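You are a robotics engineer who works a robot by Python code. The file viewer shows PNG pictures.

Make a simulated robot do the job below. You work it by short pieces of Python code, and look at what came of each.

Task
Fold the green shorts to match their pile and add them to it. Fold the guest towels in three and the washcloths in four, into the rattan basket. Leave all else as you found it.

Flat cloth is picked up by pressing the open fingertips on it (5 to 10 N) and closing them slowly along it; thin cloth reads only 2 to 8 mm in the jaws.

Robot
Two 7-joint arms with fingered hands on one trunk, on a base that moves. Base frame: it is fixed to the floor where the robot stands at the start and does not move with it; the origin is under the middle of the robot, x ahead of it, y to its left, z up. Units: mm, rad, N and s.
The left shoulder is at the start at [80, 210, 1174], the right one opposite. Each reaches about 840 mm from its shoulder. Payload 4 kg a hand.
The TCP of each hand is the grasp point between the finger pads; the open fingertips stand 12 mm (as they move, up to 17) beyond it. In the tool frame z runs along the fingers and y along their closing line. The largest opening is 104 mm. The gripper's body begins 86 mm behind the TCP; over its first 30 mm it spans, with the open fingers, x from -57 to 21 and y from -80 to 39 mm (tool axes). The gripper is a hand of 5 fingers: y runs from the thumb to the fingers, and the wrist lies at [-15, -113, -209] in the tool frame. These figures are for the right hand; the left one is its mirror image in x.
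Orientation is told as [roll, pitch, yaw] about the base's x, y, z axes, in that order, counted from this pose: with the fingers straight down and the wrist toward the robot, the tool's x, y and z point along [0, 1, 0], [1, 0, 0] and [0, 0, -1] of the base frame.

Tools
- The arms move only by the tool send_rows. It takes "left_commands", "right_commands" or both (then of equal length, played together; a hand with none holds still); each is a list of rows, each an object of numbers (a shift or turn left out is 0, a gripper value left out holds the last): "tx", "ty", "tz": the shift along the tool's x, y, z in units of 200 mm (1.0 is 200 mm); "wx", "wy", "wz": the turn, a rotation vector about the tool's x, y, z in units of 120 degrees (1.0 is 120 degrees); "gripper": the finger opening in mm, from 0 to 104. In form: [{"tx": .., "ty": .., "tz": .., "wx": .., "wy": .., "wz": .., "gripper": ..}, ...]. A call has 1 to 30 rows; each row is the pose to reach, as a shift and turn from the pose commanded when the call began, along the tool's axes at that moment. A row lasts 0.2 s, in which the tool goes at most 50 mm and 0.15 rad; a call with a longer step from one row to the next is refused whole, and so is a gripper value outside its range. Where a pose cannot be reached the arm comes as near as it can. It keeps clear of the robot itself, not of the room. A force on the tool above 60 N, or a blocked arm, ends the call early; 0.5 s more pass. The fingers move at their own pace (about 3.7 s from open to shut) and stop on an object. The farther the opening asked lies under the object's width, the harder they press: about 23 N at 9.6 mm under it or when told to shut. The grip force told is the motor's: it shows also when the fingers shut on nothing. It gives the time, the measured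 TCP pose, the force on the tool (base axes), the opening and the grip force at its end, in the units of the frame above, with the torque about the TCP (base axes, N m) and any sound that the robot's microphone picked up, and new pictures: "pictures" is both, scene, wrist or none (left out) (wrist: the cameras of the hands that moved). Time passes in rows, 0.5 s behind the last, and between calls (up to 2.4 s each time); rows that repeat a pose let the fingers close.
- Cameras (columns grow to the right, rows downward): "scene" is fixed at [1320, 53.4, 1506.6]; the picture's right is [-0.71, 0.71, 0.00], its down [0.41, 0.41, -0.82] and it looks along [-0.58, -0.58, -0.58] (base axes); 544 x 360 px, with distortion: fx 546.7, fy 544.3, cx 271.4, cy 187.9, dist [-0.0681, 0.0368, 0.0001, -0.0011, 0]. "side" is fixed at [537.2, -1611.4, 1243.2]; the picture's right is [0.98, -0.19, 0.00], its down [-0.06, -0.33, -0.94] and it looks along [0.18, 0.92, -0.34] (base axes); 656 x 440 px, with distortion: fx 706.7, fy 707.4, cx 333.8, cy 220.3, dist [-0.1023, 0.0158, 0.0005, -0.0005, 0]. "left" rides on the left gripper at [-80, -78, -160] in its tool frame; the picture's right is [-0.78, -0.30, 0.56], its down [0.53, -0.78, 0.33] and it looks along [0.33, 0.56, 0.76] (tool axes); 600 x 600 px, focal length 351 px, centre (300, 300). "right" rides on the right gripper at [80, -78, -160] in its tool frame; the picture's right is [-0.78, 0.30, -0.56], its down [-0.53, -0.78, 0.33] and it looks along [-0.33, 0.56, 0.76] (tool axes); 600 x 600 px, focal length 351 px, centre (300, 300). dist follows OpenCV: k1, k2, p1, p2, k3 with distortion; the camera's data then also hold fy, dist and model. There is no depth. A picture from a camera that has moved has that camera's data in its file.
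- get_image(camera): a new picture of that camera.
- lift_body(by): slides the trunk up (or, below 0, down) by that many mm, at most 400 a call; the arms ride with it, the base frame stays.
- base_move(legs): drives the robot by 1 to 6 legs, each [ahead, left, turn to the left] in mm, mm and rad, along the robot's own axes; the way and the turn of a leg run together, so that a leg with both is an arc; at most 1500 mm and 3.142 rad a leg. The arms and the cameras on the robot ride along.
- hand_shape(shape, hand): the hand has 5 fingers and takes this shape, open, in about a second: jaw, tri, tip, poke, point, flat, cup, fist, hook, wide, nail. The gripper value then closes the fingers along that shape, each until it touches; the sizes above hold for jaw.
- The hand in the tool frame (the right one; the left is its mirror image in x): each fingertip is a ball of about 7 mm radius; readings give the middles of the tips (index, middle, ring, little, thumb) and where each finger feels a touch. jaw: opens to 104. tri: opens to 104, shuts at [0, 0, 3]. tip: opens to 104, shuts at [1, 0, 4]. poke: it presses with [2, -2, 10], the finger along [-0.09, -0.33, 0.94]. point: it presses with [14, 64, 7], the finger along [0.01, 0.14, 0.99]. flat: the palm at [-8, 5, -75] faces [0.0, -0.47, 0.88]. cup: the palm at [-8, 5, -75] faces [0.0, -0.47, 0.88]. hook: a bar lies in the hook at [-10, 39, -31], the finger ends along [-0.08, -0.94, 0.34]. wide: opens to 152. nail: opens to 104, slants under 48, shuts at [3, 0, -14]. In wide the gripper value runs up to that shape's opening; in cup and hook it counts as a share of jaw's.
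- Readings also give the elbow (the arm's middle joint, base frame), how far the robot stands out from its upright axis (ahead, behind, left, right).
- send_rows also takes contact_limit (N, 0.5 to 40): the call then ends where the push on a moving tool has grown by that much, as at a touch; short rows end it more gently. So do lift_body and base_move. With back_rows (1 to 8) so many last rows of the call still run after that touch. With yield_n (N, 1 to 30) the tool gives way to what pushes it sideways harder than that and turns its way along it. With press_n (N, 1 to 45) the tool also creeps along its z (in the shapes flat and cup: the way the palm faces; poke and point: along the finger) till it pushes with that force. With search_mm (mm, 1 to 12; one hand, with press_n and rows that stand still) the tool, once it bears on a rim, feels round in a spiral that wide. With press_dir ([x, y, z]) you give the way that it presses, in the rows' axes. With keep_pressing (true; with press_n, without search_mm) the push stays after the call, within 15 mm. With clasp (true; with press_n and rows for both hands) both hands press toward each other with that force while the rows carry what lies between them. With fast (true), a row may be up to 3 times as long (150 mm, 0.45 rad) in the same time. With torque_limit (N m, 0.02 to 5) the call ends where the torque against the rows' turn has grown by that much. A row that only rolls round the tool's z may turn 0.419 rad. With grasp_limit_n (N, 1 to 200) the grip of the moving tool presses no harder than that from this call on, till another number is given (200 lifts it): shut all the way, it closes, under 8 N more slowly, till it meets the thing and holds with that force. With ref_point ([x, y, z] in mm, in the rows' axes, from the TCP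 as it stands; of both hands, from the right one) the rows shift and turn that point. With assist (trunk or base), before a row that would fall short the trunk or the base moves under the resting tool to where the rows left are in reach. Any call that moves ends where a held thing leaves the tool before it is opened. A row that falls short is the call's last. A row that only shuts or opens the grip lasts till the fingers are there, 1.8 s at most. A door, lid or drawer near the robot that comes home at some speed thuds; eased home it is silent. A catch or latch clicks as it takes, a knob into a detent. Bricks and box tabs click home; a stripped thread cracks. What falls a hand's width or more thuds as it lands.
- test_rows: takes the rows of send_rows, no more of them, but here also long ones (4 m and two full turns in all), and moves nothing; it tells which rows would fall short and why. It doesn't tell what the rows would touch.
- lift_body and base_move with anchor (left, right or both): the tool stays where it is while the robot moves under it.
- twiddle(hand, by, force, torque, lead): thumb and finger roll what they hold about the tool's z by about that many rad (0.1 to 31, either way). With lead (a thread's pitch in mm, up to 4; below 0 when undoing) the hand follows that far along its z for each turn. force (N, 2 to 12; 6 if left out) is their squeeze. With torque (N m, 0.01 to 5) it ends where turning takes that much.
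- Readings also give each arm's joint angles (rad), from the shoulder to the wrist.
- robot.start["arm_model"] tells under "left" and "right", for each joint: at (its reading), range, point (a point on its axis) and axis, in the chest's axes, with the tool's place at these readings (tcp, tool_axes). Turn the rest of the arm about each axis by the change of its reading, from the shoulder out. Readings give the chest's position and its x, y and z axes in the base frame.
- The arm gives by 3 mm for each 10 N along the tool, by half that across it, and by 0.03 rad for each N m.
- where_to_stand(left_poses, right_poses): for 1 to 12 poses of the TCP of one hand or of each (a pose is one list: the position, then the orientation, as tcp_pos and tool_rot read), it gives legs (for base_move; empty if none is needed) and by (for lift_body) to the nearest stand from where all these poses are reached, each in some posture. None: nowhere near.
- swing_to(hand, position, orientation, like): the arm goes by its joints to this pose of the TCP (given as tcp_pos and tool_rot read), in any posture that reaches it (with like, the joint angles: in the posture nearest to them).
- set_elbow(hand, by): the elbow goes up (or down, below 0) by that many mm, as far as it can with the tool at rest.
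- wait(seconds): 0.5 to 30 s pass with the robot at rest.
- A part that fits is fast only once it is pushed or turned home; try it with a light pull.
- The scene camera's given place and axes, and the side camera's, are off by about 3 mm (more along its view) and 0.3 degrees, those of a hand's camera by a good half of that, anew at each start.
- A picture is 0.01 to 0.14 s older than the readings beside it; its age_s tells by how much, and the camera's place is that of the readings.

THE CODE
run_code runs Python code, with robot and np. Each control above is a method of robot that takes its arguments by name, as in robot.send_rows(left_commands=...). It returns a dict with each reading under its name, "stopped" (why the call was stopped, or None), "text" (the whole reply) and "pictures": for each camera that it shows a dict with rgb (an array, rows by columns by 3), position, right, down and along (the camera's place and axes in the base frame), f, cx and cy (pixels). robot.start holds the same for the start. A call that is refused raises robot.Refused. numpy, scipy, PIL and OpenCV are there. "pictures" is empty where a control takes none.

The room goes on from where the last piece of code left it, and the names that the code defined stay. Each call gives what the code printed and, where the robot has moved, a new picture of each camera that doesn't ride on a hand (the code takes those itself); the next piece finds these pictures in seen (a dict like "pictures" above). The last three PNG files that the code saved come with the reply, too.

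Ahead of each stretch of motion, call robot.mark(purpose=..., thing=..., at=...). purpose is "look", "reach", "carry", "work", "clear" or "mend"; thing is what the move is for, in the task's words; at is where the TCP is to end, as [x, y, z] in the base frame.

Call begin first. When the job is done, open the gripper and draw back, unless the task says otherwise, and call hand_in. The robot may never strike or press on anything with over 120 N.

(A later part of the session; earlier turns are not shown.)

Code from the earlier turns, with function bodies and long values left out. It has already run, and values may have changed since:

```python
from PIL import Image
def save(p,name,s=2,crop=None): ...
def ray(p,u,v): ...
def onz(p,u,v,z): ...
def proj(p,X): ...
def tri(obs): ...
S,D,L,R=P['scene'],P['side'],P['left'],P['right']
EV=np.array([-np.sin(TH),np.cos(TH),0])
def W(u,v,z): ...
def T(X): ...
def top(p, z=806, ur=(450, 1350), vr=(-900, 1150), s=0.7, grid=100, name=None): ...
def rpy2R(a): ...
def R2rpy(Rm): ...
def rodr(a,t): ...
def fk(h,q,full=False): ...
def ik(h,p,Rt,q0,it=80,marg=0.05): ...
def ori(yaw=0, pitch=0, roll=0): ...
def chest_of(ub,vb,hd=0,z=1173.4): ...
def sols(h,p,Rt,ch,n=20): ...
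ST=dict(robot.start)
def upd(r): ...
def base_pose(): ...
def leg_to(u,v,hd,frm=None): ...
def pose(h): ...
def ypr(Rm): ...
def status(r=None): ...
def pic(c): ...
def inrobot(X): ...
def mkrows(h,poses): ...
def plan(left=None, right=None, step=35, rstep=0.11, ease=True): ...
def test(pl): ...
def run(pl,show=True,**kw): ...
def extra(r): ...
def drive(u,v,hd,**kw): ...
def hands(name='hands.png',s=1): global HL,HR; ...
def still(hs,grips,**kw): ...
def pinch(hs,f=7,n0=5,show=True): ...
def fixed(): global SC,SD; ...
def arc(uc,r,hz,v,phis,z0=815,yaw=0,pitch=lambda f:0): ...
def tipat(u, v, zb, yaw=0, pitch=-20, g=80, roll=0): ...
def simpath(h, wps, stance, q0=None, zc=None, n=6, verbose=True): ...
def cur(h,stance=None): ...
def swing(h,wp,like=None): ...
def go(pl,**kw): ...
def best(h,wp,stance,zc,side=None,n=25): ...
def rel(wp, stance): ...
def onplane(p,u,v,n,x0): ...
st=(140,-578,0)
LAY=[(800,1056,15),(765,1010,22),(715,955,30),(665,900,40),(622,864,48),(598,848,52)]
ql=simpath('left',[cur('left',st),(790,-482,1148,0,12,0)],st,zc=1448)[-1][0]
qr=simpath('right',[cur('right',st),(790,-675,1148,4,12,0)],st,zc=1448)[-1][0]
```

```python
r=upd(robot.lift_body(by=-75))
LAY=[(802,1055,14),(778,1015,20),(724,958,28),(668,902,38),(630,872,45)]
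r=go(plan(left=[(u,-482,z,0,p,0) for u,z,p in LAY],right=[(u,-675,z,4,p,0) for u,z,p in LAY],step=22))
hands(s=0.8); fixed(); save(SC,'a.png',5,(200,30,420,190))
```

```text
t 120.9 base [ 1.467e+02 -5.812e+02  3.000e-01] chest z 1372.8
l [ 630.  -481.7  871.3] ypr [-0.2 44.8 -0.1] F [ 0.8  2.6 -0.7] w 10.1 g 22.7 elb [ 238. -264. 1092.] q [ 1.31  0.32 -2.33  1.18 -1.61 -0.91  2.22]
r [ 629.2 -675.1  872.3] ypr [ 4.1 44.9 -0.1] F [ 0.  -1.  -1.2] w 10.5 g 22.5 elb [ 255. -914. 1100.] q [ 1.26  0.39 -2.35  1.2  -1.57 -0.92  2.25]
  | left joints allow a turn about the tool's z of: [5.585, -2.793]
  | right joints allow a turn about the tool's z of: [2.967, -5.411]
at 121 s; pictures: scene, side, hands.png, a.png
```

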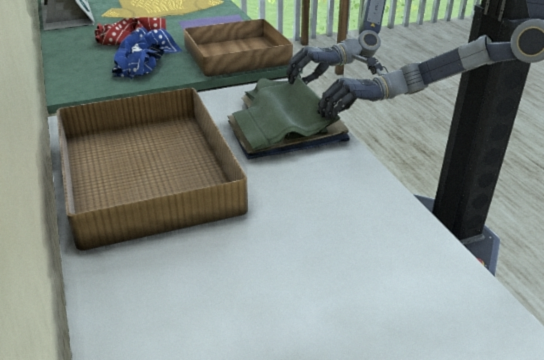

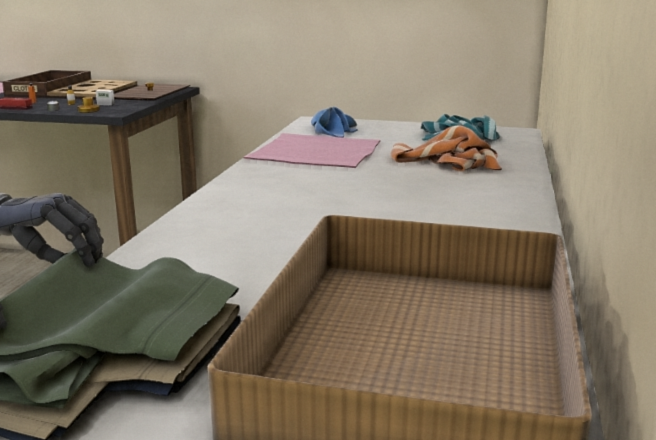

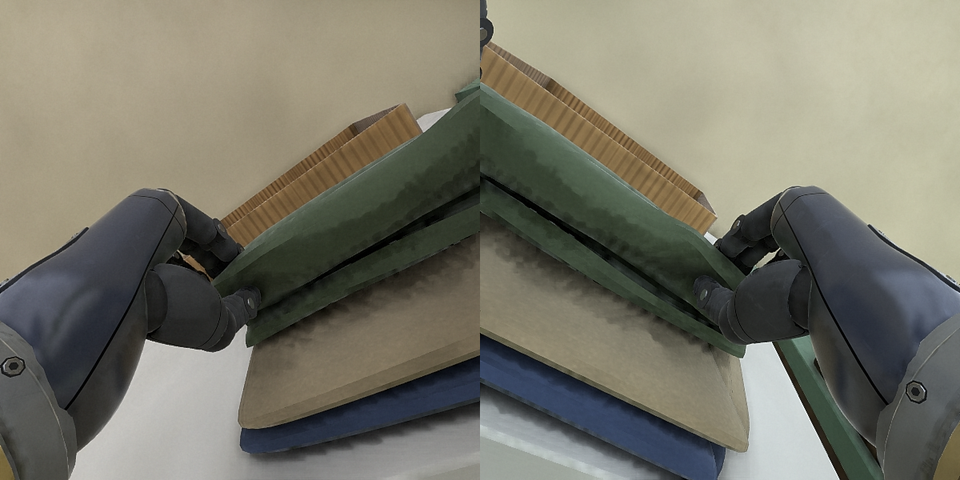

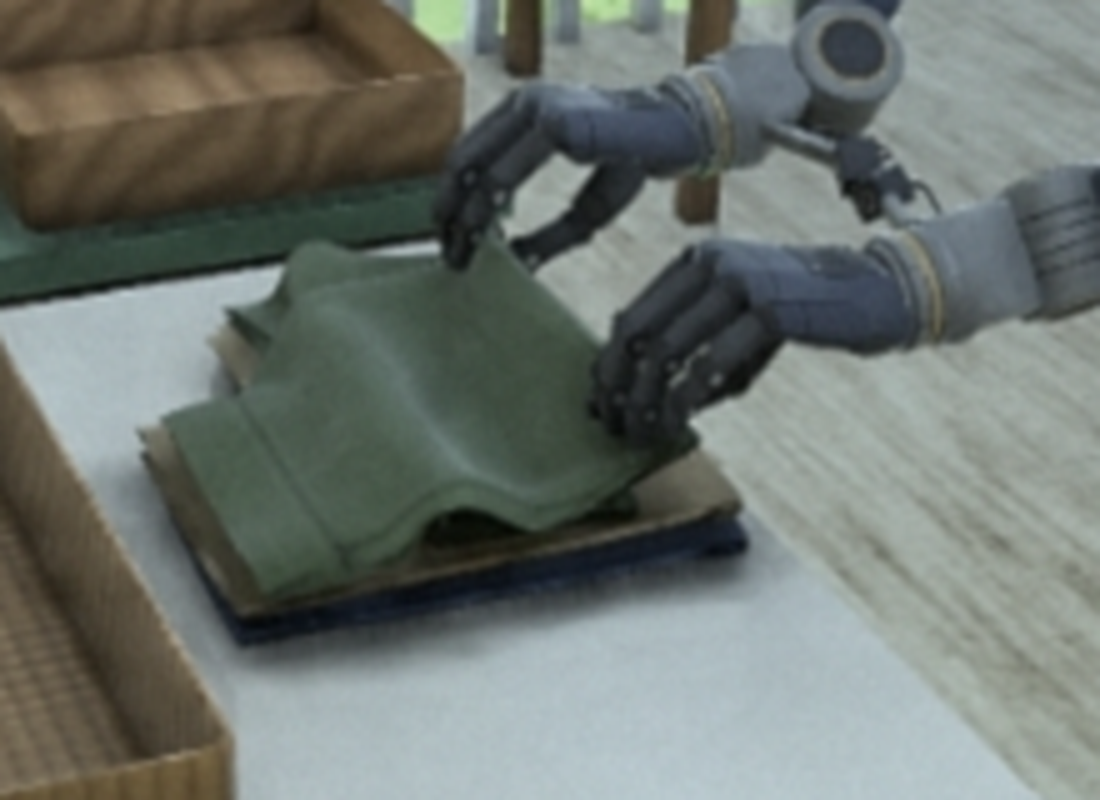

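```python
save(SD,'a.png',5,(0,220,270,440)); save(HR,'b.png',2.5,(0,100,420,520))
```

```text
at 121 s; pictures: a.png, b.png
```

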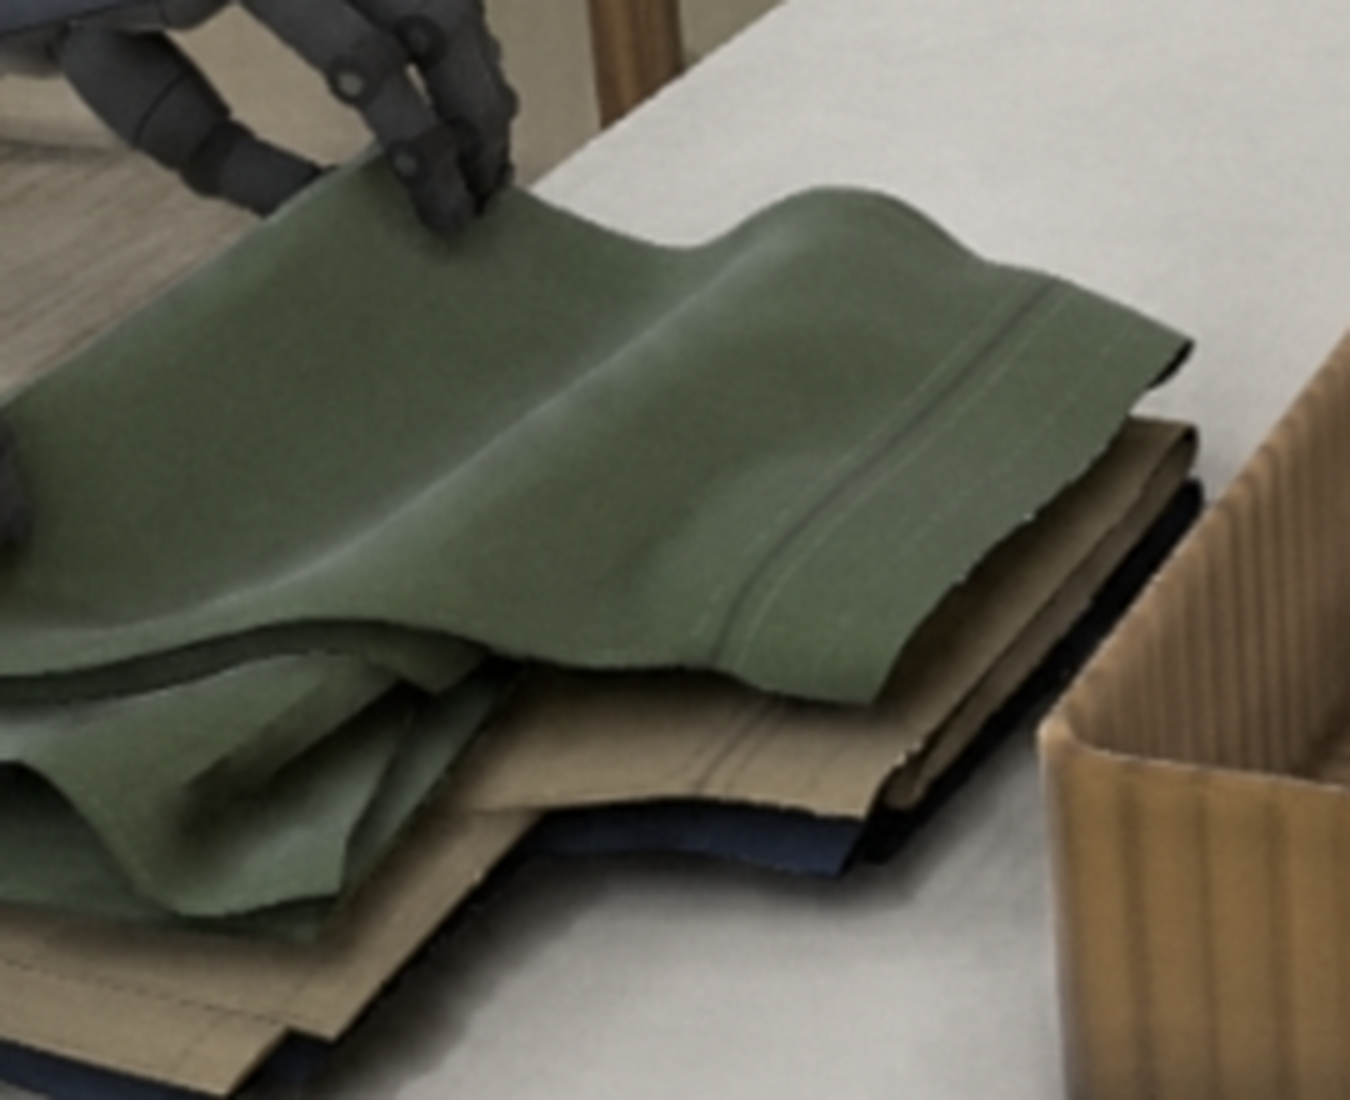

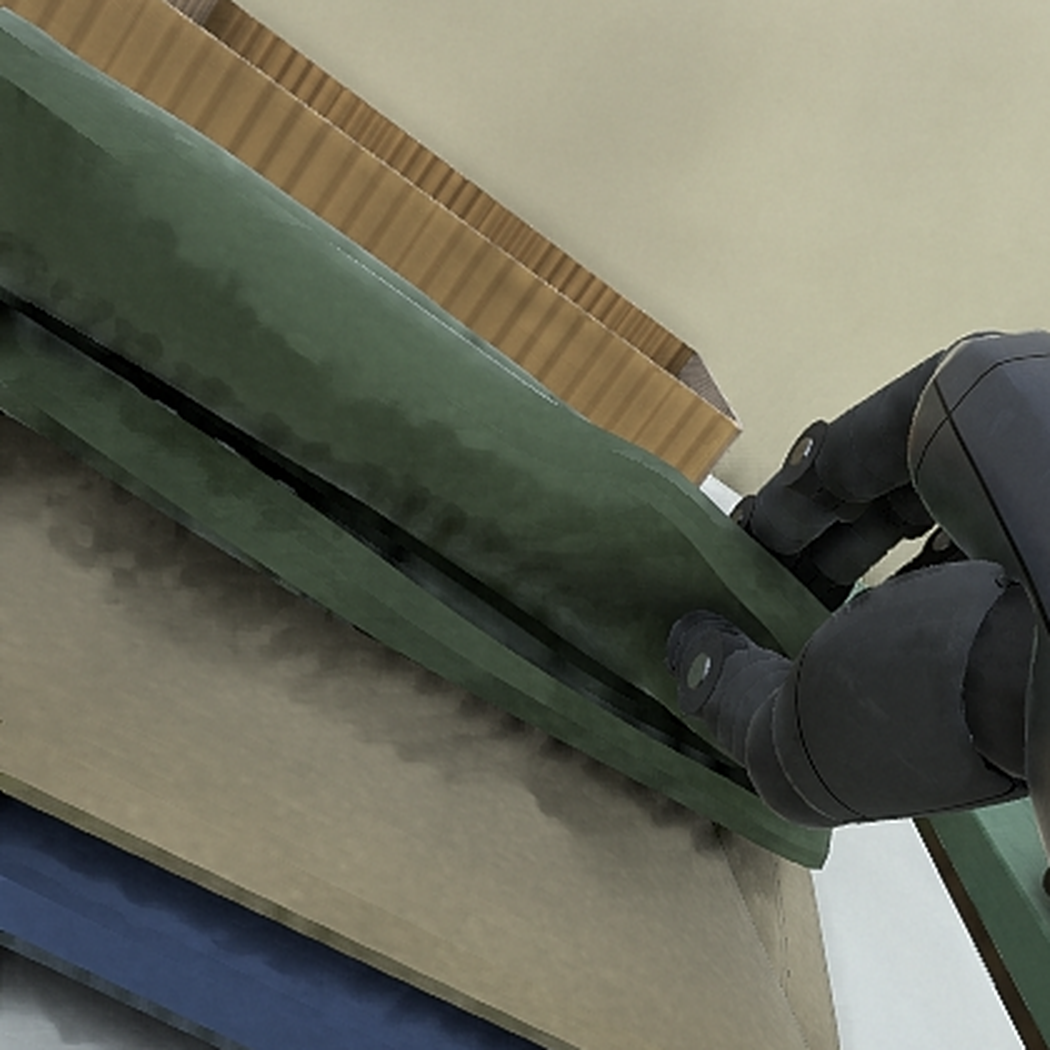

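```python
robot.mark(purpose='mend',thing='green shorts (legs buckled on the pile)',at=list(W(598,-482,850)))
UP=[(690,950,35),(770,1030,22),(828,1062,18)]
r=go(plan(left=[(u,-482,z,0,p,0) for u,z,p in UP],right=[(u,-677,z,4,p,0) for u,z,p in UP],step=26))
hands(s=0.8); fixed(); save(SD,'a.png',3,(0,100,330,440))
```

```text
t 124.8 base [ 1.467e+02 -5.812e+02  3.000e-01] chest z 1372.4
l [ 828.2 -482.2 1062. ] ypr [ 0.1 18.3 -0. ] F [-0.5 -0.4 -2.8] w 10.1 g 23.2 elb [ 435. -262. 1187.] q [ 0.39  0.93 -1.21  1.27  0.14 -0.96  0.92]
r [ 828.1 -677.1 1061.3] ypr [ 3.8 18.   0. ] F [-0.2  0.7 -1.3] w 10.5 g 23.0 elb [ 439. -913. 1196.] q [ 0.46  0.96 -1.28  1.29  0.22 -0.91  0.88]
  | left joints allow a turn about the tool's z of: [1.92, -1.745]
  | right joints allow a turn about the tool's z of: [1.745, -0.698]
at 125 s; pictures: scene, side, hands.png, a.png
```

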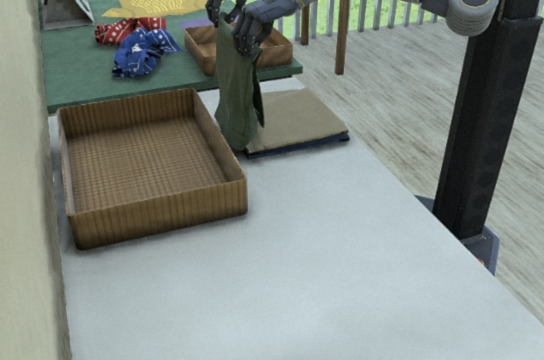

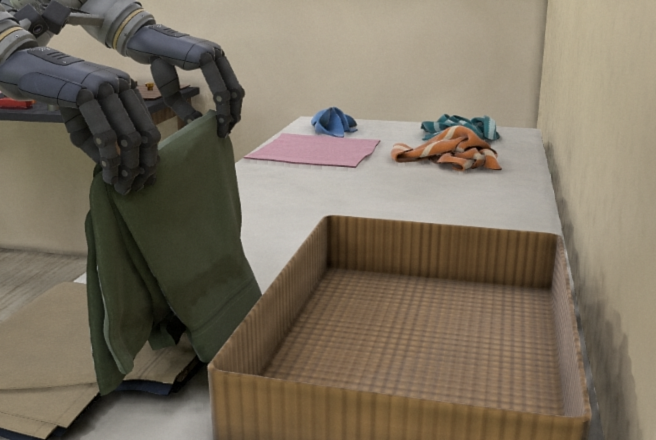

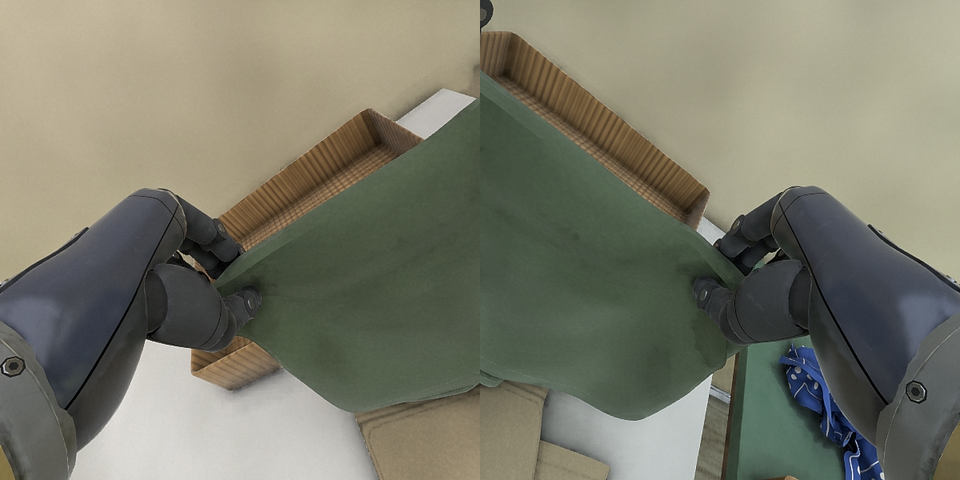

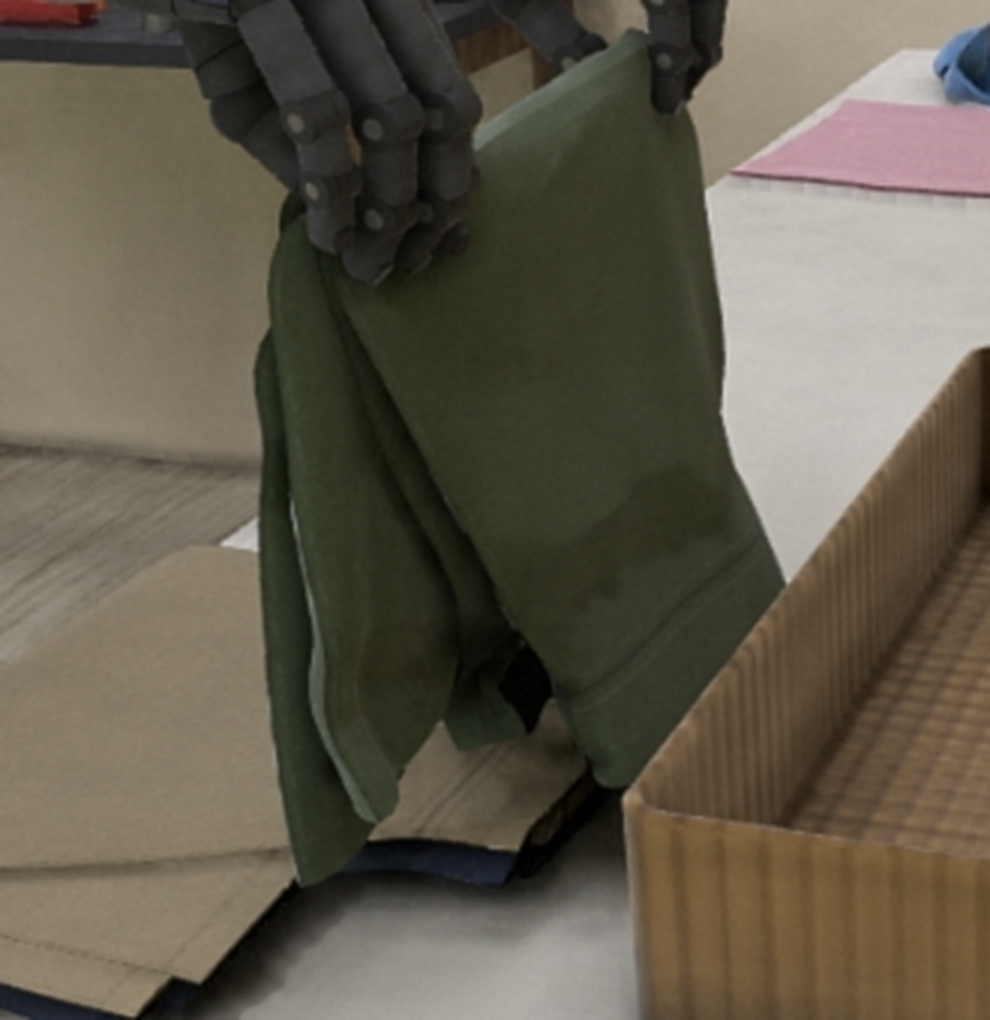

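```python
r=go(plan(left=[(845,-482,1120,0,18,0)],right=[(845,-677,1120,4,18,0)],step=22))
hands(s=0.8); fixed(); save(SD,'a.png',3,(0,60,330,400)); save(SC,'b.png',6,(180,0,340,170))
```

```text
t 128.6 base [ 1.467e+02 -5.812e+02  3.000e-01] chest z 1373.0
l [ 844.8 -481.3 1120.4] ypr [-0.  18.   0.1] F [-1.7  0.  -3.3] w 10.1 g 22.9 elb [ 458. -263. 1216.] q [ 0.35  1.05 -1.14  1.26  0.26 -1.05  0.83]
r [ 845.5 -676.9 1120.1] ypr [ 3.9 18.1  0. ] F [-0.9  1.5 -1.4] w 10.5 g 22.8 elb [ 462. -914. 1228.] q [ 0.42  1.09 -1.22  1.28  0.35 -0.99  0.82]
  | left joints allow a turn about the tool's z of: [1.745, -1.571]
  | right joints allow a turn about the tool's z of: [1.745, -1.745]
at 129 s; pictures: scene, side, hands.png, a.png, b.png
```

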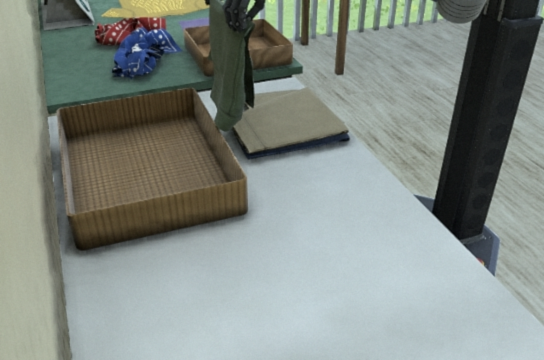

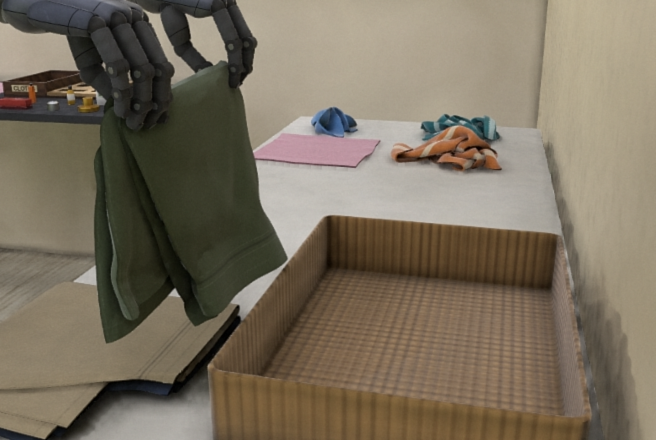

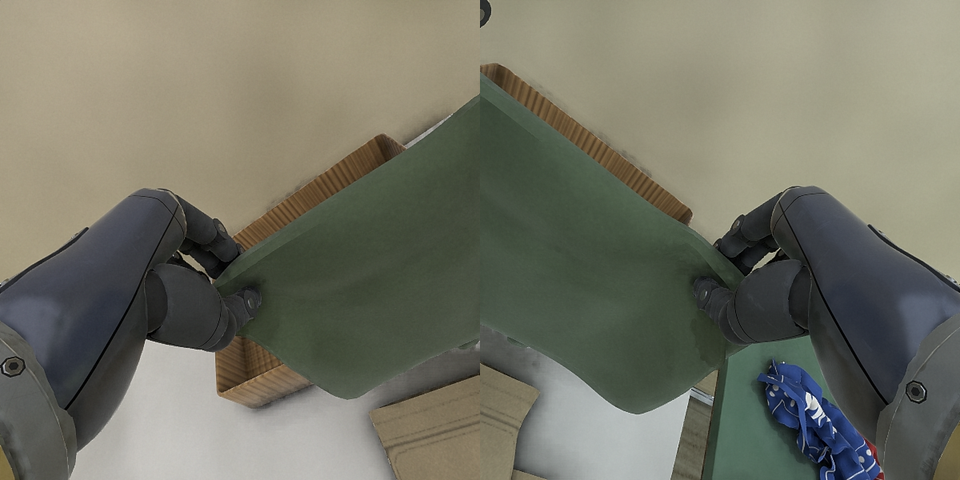

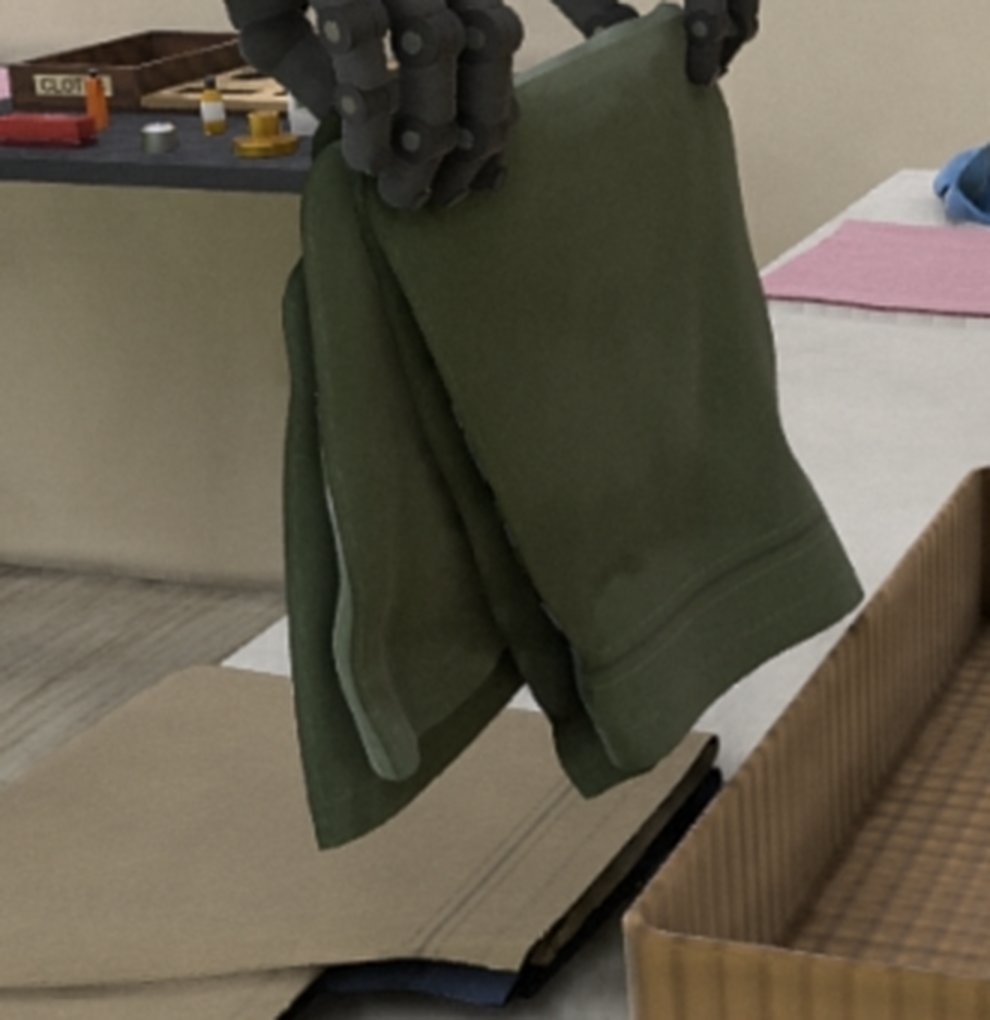

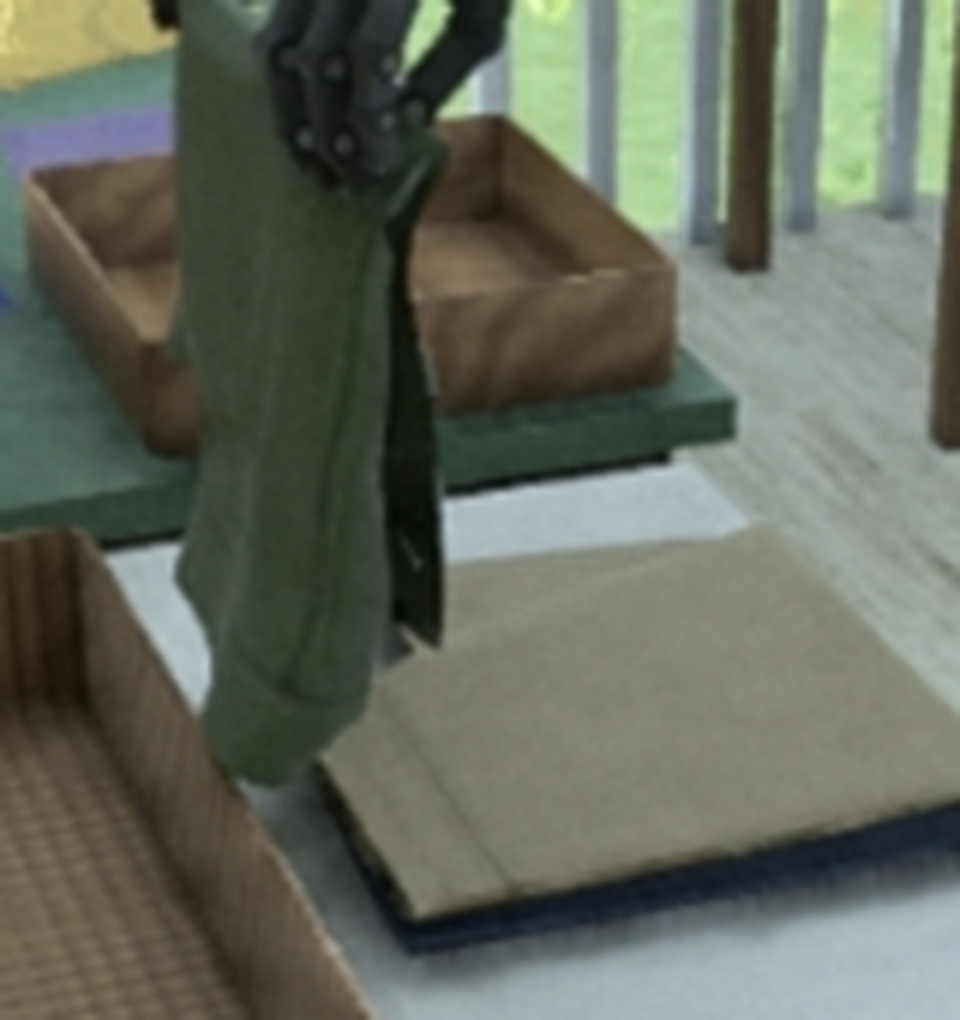

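```python
robot.mark(purpose='carry',thing='green shorts (onto their pile)',at=list(W(598,-482,850)))
LAY=[(838,1075,18),(834,1036,20),(800,1018,24),(750,1003,30),(695,972,36),(645,922,42),(615,880,47)]
r=go(plan(left=[(u,-482,z,0,p,0) for u,z,p in LAY],right=[(u,-677,z,4,p,0) for u,z,p in LAY],step=20))
hands(s=0.8); fixed(); save(SD,'a.png',4,(0,220,270,440)); save(SC,'b.png',5,(200,30,420,190))
```

```text
t 134.2 base [ 1.467e+02 -5.812e+02  3.000e-01] chest z 1372.6
l [ 615.  -482.9  880. ] ypr [ 0.3 46.9 -0.5] F [ 2.3  0.6 -0.3] w 9.8 g 23.6 elb [ 237. -255. 1095.] q [ 1.35  0.34 -2.43  1.21 -1.6  -1.    2.23]
r [ 615.  -678.4  879.9] ypr [ 4.3 46.6  0.2] F [-0.5  0.4 -1.6] w 10.5 g 23.0 elb [ 240. -920. 1102.] q [ 1.4   0.39 -2.47  1.24 -1.64 -0.94  2.28]
  | left joints allow a turn about the tool's z of: [2.094, -3.665]
  | right joints allow a turn about the tool's z of: [3.491, -5.411]
at 134 s; pictures: scene, side, hands.png, a.png, b.png
```

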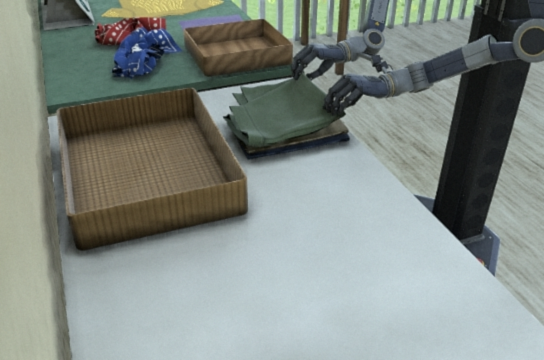

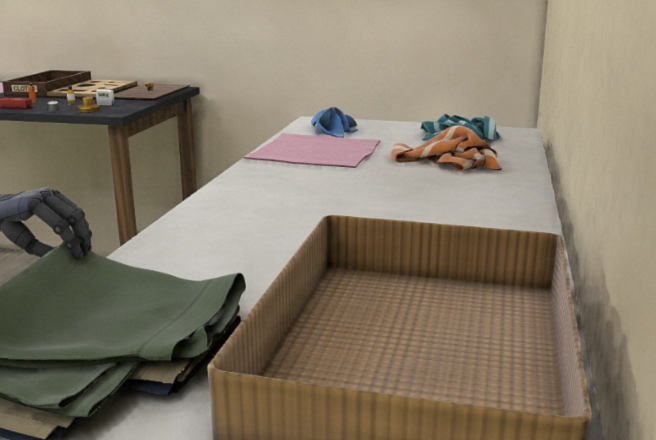

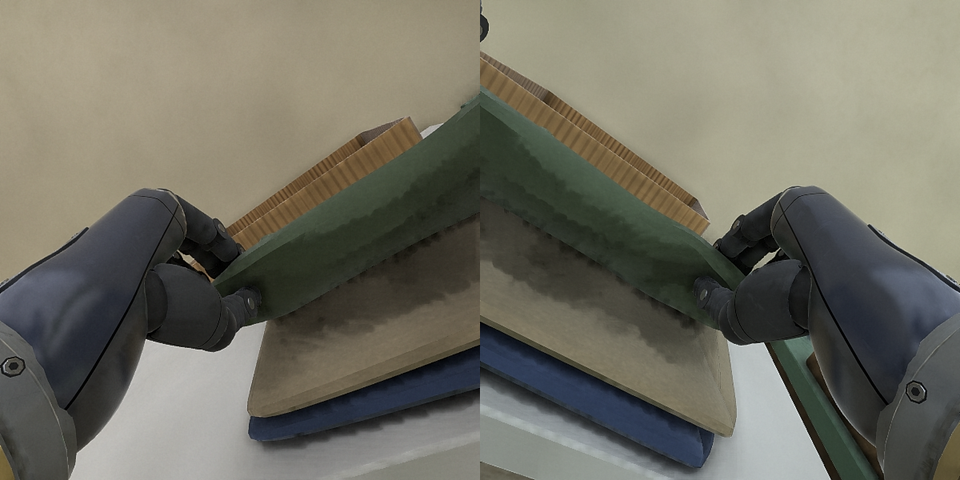

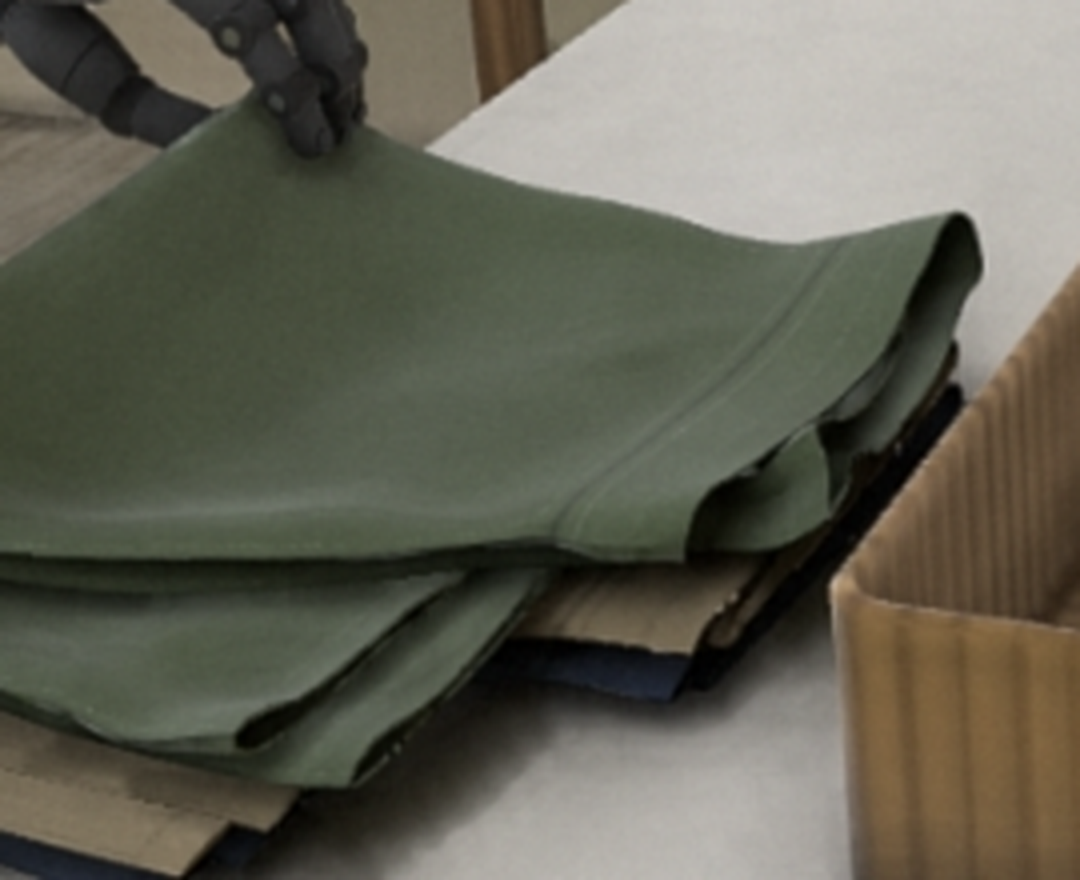

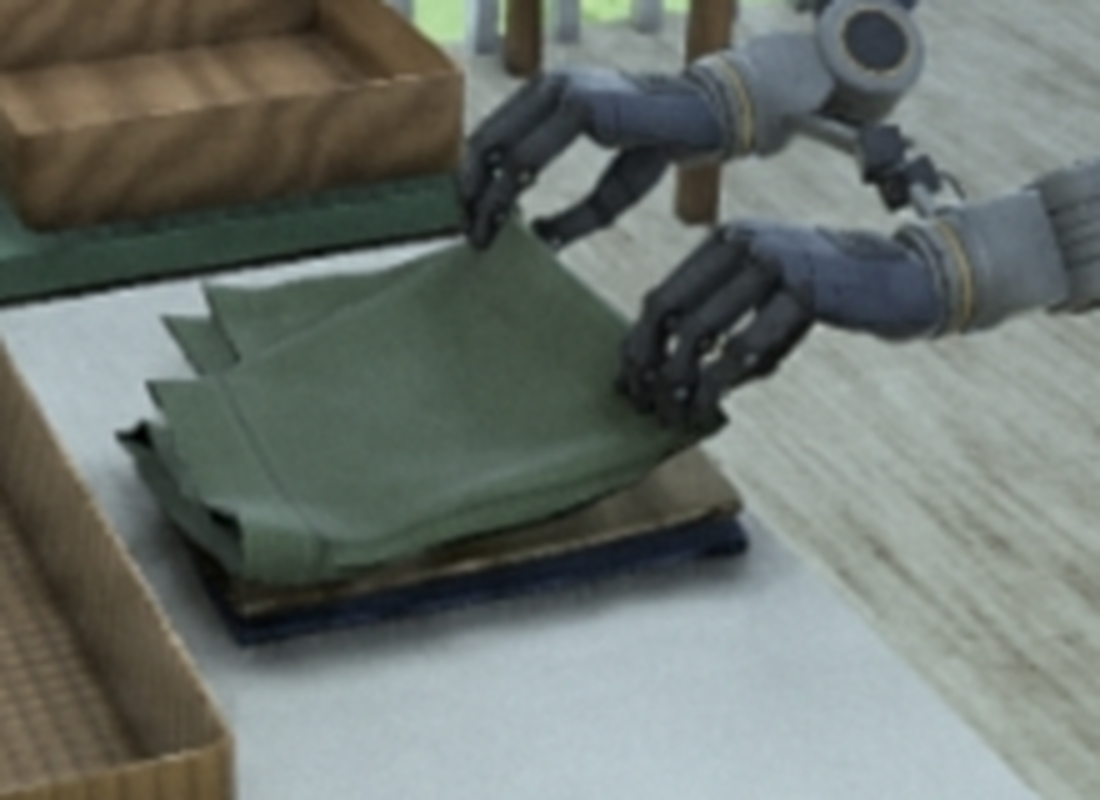

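```python
r=go(plan(left=[(594,-481,848,0,50,0)],right=[(594,-677,848,4,50,0)],step=15),contact_limit=10)
if r:
    robot.mark(purpose='clear',thing='green shorts',at=list(W(530,-480,930)))
    r=go(plan(left=[(594,-481,852,0,50,0,22),(590,-481,858,0,50,0,30),(560,-481,866,0,50,0,36),(525,-478,890,0,46,0,45),(520,-470,960,0,35,0,45)],right=[(594,-677,852,4,50,0,22),(590,-677,858,4,50,0,30),(560,-677,866,4,50,0,36),(525,-680,890,4,46,0,45),(520,-690,960,4,35,0,45)],step=8)) if False else None
    still(['left','right'],[16,22,28])
    r=go(plan(left=[(585,-481,856,0,50,0,34),(555,-481,866,0,50,0,40),(530,-478,895,0,45,0,45),(540,-470,980,0,30,0,45)],right=[(585,-677,856,4,50,0,34),(555,-677,866,4,50,0,40),(530,-680,895,4,45,0,45),(540,-690,980,4,30,0,45)],step=20))
hands(s=0.8); fixed(); save(SD,'a.png',4,(0,220,270,440)); save(SC,'b.png',5,(200,30,420,190))
```

```text
t 136.2 base [ 1.468e+02 -5.812e+02  3.000e-01] chest z 1373.0
l [ 594.  -480.5  847.9] ypr [-0.2 49.8  0.2] F [ 1.9  2.2 -1.8] w 9.8 g 23.1 elb [ 237. -270. 1090.] q [ 1.31  0.29 -2.47  1.02 -1.71 -1.12  2.4 ]
r [ 594.2 -676.8  848.9] ypr [ 4.1 50.2 -0.2] F [ 1.8 -0.1  0.3] w 10.5 g 22.8 elb [ 242. -901. 1094.] q [ 1.36  0.32 -2.51  1.03 -1.76 -1.09  2.44]
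  | left joints allow a turn about the tool's z of: [5.585, -1.571]
  | right joints allow a turn about the tool's z of: [1.571, -5.411]
NOT RUN 10 rows: left hand would fall short: row 3, 4, 5, 6, 7, 8, 9, 10 (row 3: joint 3 at its end (1 is at the shoulder); short by 18.0 mm and 0.0 rad; another posture of the arm reaches the last pose; with assist the robot looks for a place from which the rows are in reach)
at 138 s; pictures: scene, side, hands.png, a.png, b.png
```

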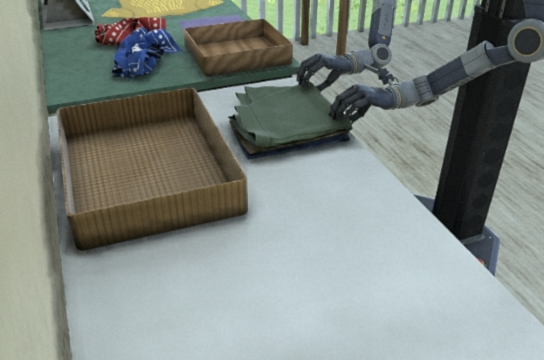

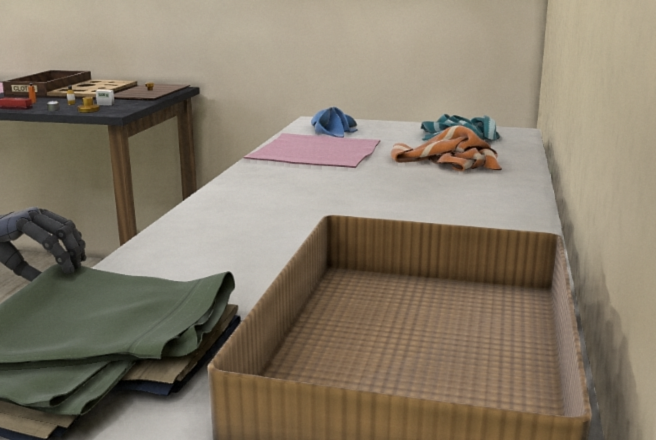

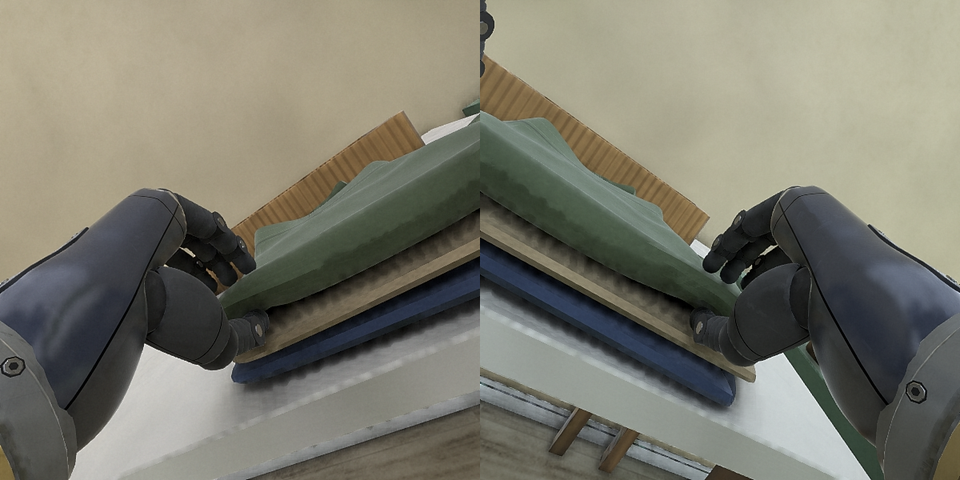

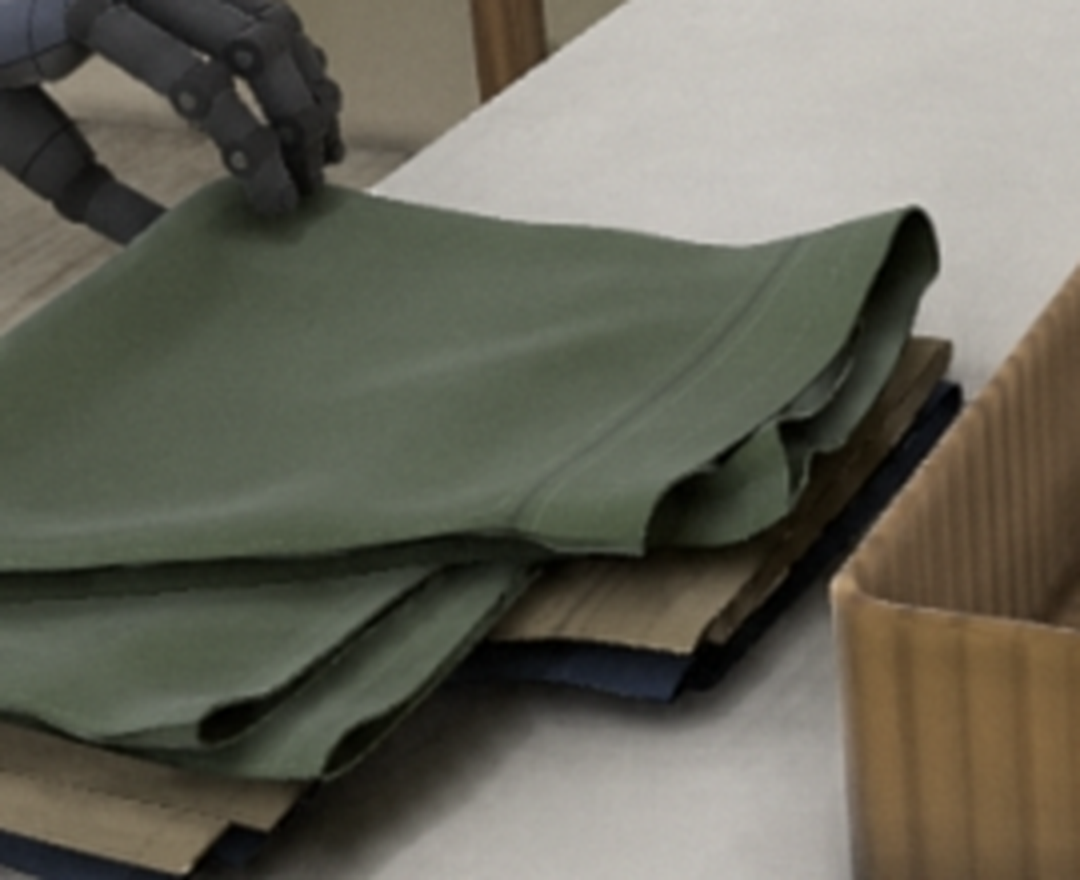

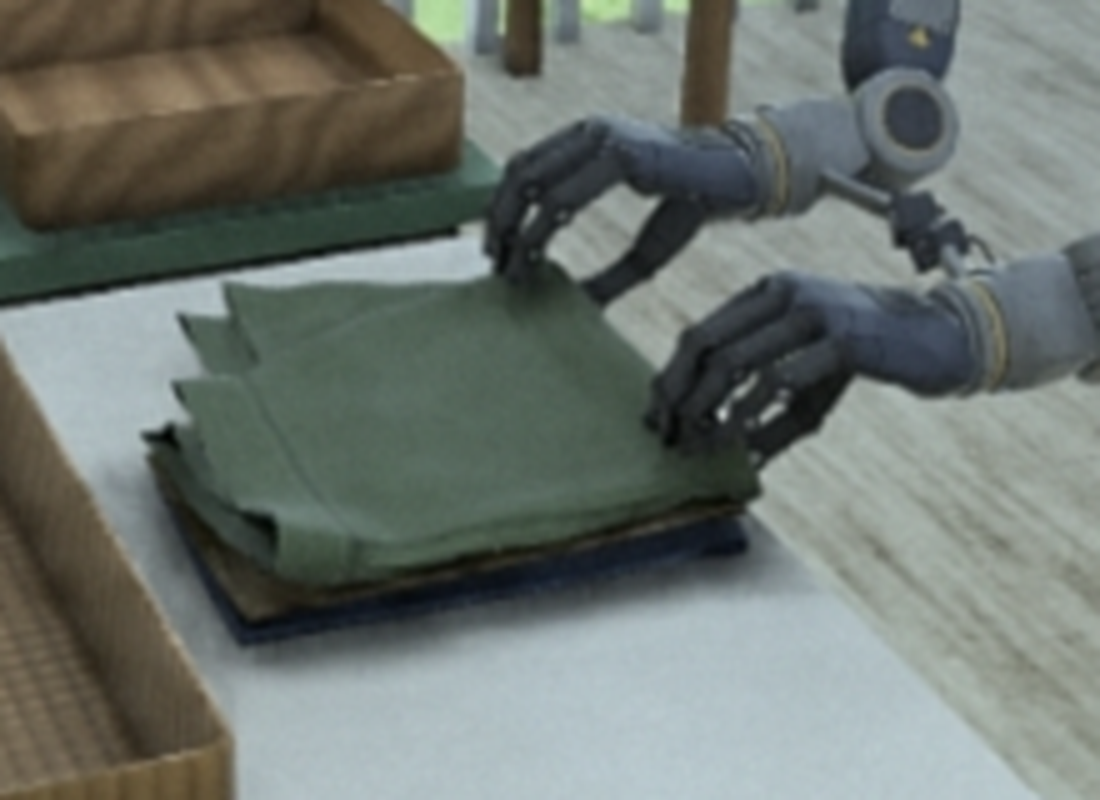

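```python
r=go(plan(left=[(590,-481,857,0,49,0,42)],right=[(590,-677,857,4,49,0,42)],step=4,ease=False))
print(ST['left_gripper_width'])
u,v,hd=base_pose()
drive(u-75,v,hd)
hands(s=0.8); fixed(); save(SD,'a.png',4,(0,220,270,440)); save(SC,'b.png',5,(200,30,420,190))
```

```text
t 139.2 base [ 1.468e+02 -5.812e+02  3.000e-01] chest z 1373.1
l [ 589.4 -481.   859.1] ypr [-0.1 49.5 -0. ] F [ 4.4  2.4 13.7] w 51.1 g 0.0 elb [ 238. -260. 1094.] q [ 1.34  0.32 -2.52  1.09 -1.66 -1.13  2.36]
r [ 589.3 -676.8  858.7] ypr [ 4.  49.4 -0.2] F [ 1.4 -0.4 13. ] w 50.7 g 0.1 elb [ 241. -910. 1097.] q [ 1.39  0.35 -2.55  1.11 -1.7  -1.09  2.39]
  | left_touch: [-, -, -, -, [-4.0, -30.4, 10.8]]
  | right_touch: [-, -, -, -, [3.7, -31.0, 12.2]]
  | left joints allow a turn about the tool's z of: [1.571, -4.363]
  | right joints allow a turn about the tool's z of: [1.745, -5.411]
51.1
t 140.9 base [  69.4 -580.7    0.6] chest z 1373.0
l [ 513.7 -481.3  853.2] ypr [-0.7 49.   0.5] F [ 2.   3.5 -0.5] w 42.5 g 0.1 elb [ 163. -263. 1093.] q [ 1.33  0.32 -2.51  1.07 -1.66 -1.12  2.37]
r [ 514.  -678.1  853.9] ypr [ 4.5 49.1 -0.6] F [-1.6 -0.1 -2. ] w 41.3 g 0.1 elb [ 167. -910. 1097.] q [ 1.38  0.35 -2.55  1.09 -1.71 -1.08  2.4 ]
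at 141 s; pictures: scene, side, hands.png, a.png, b.png
```

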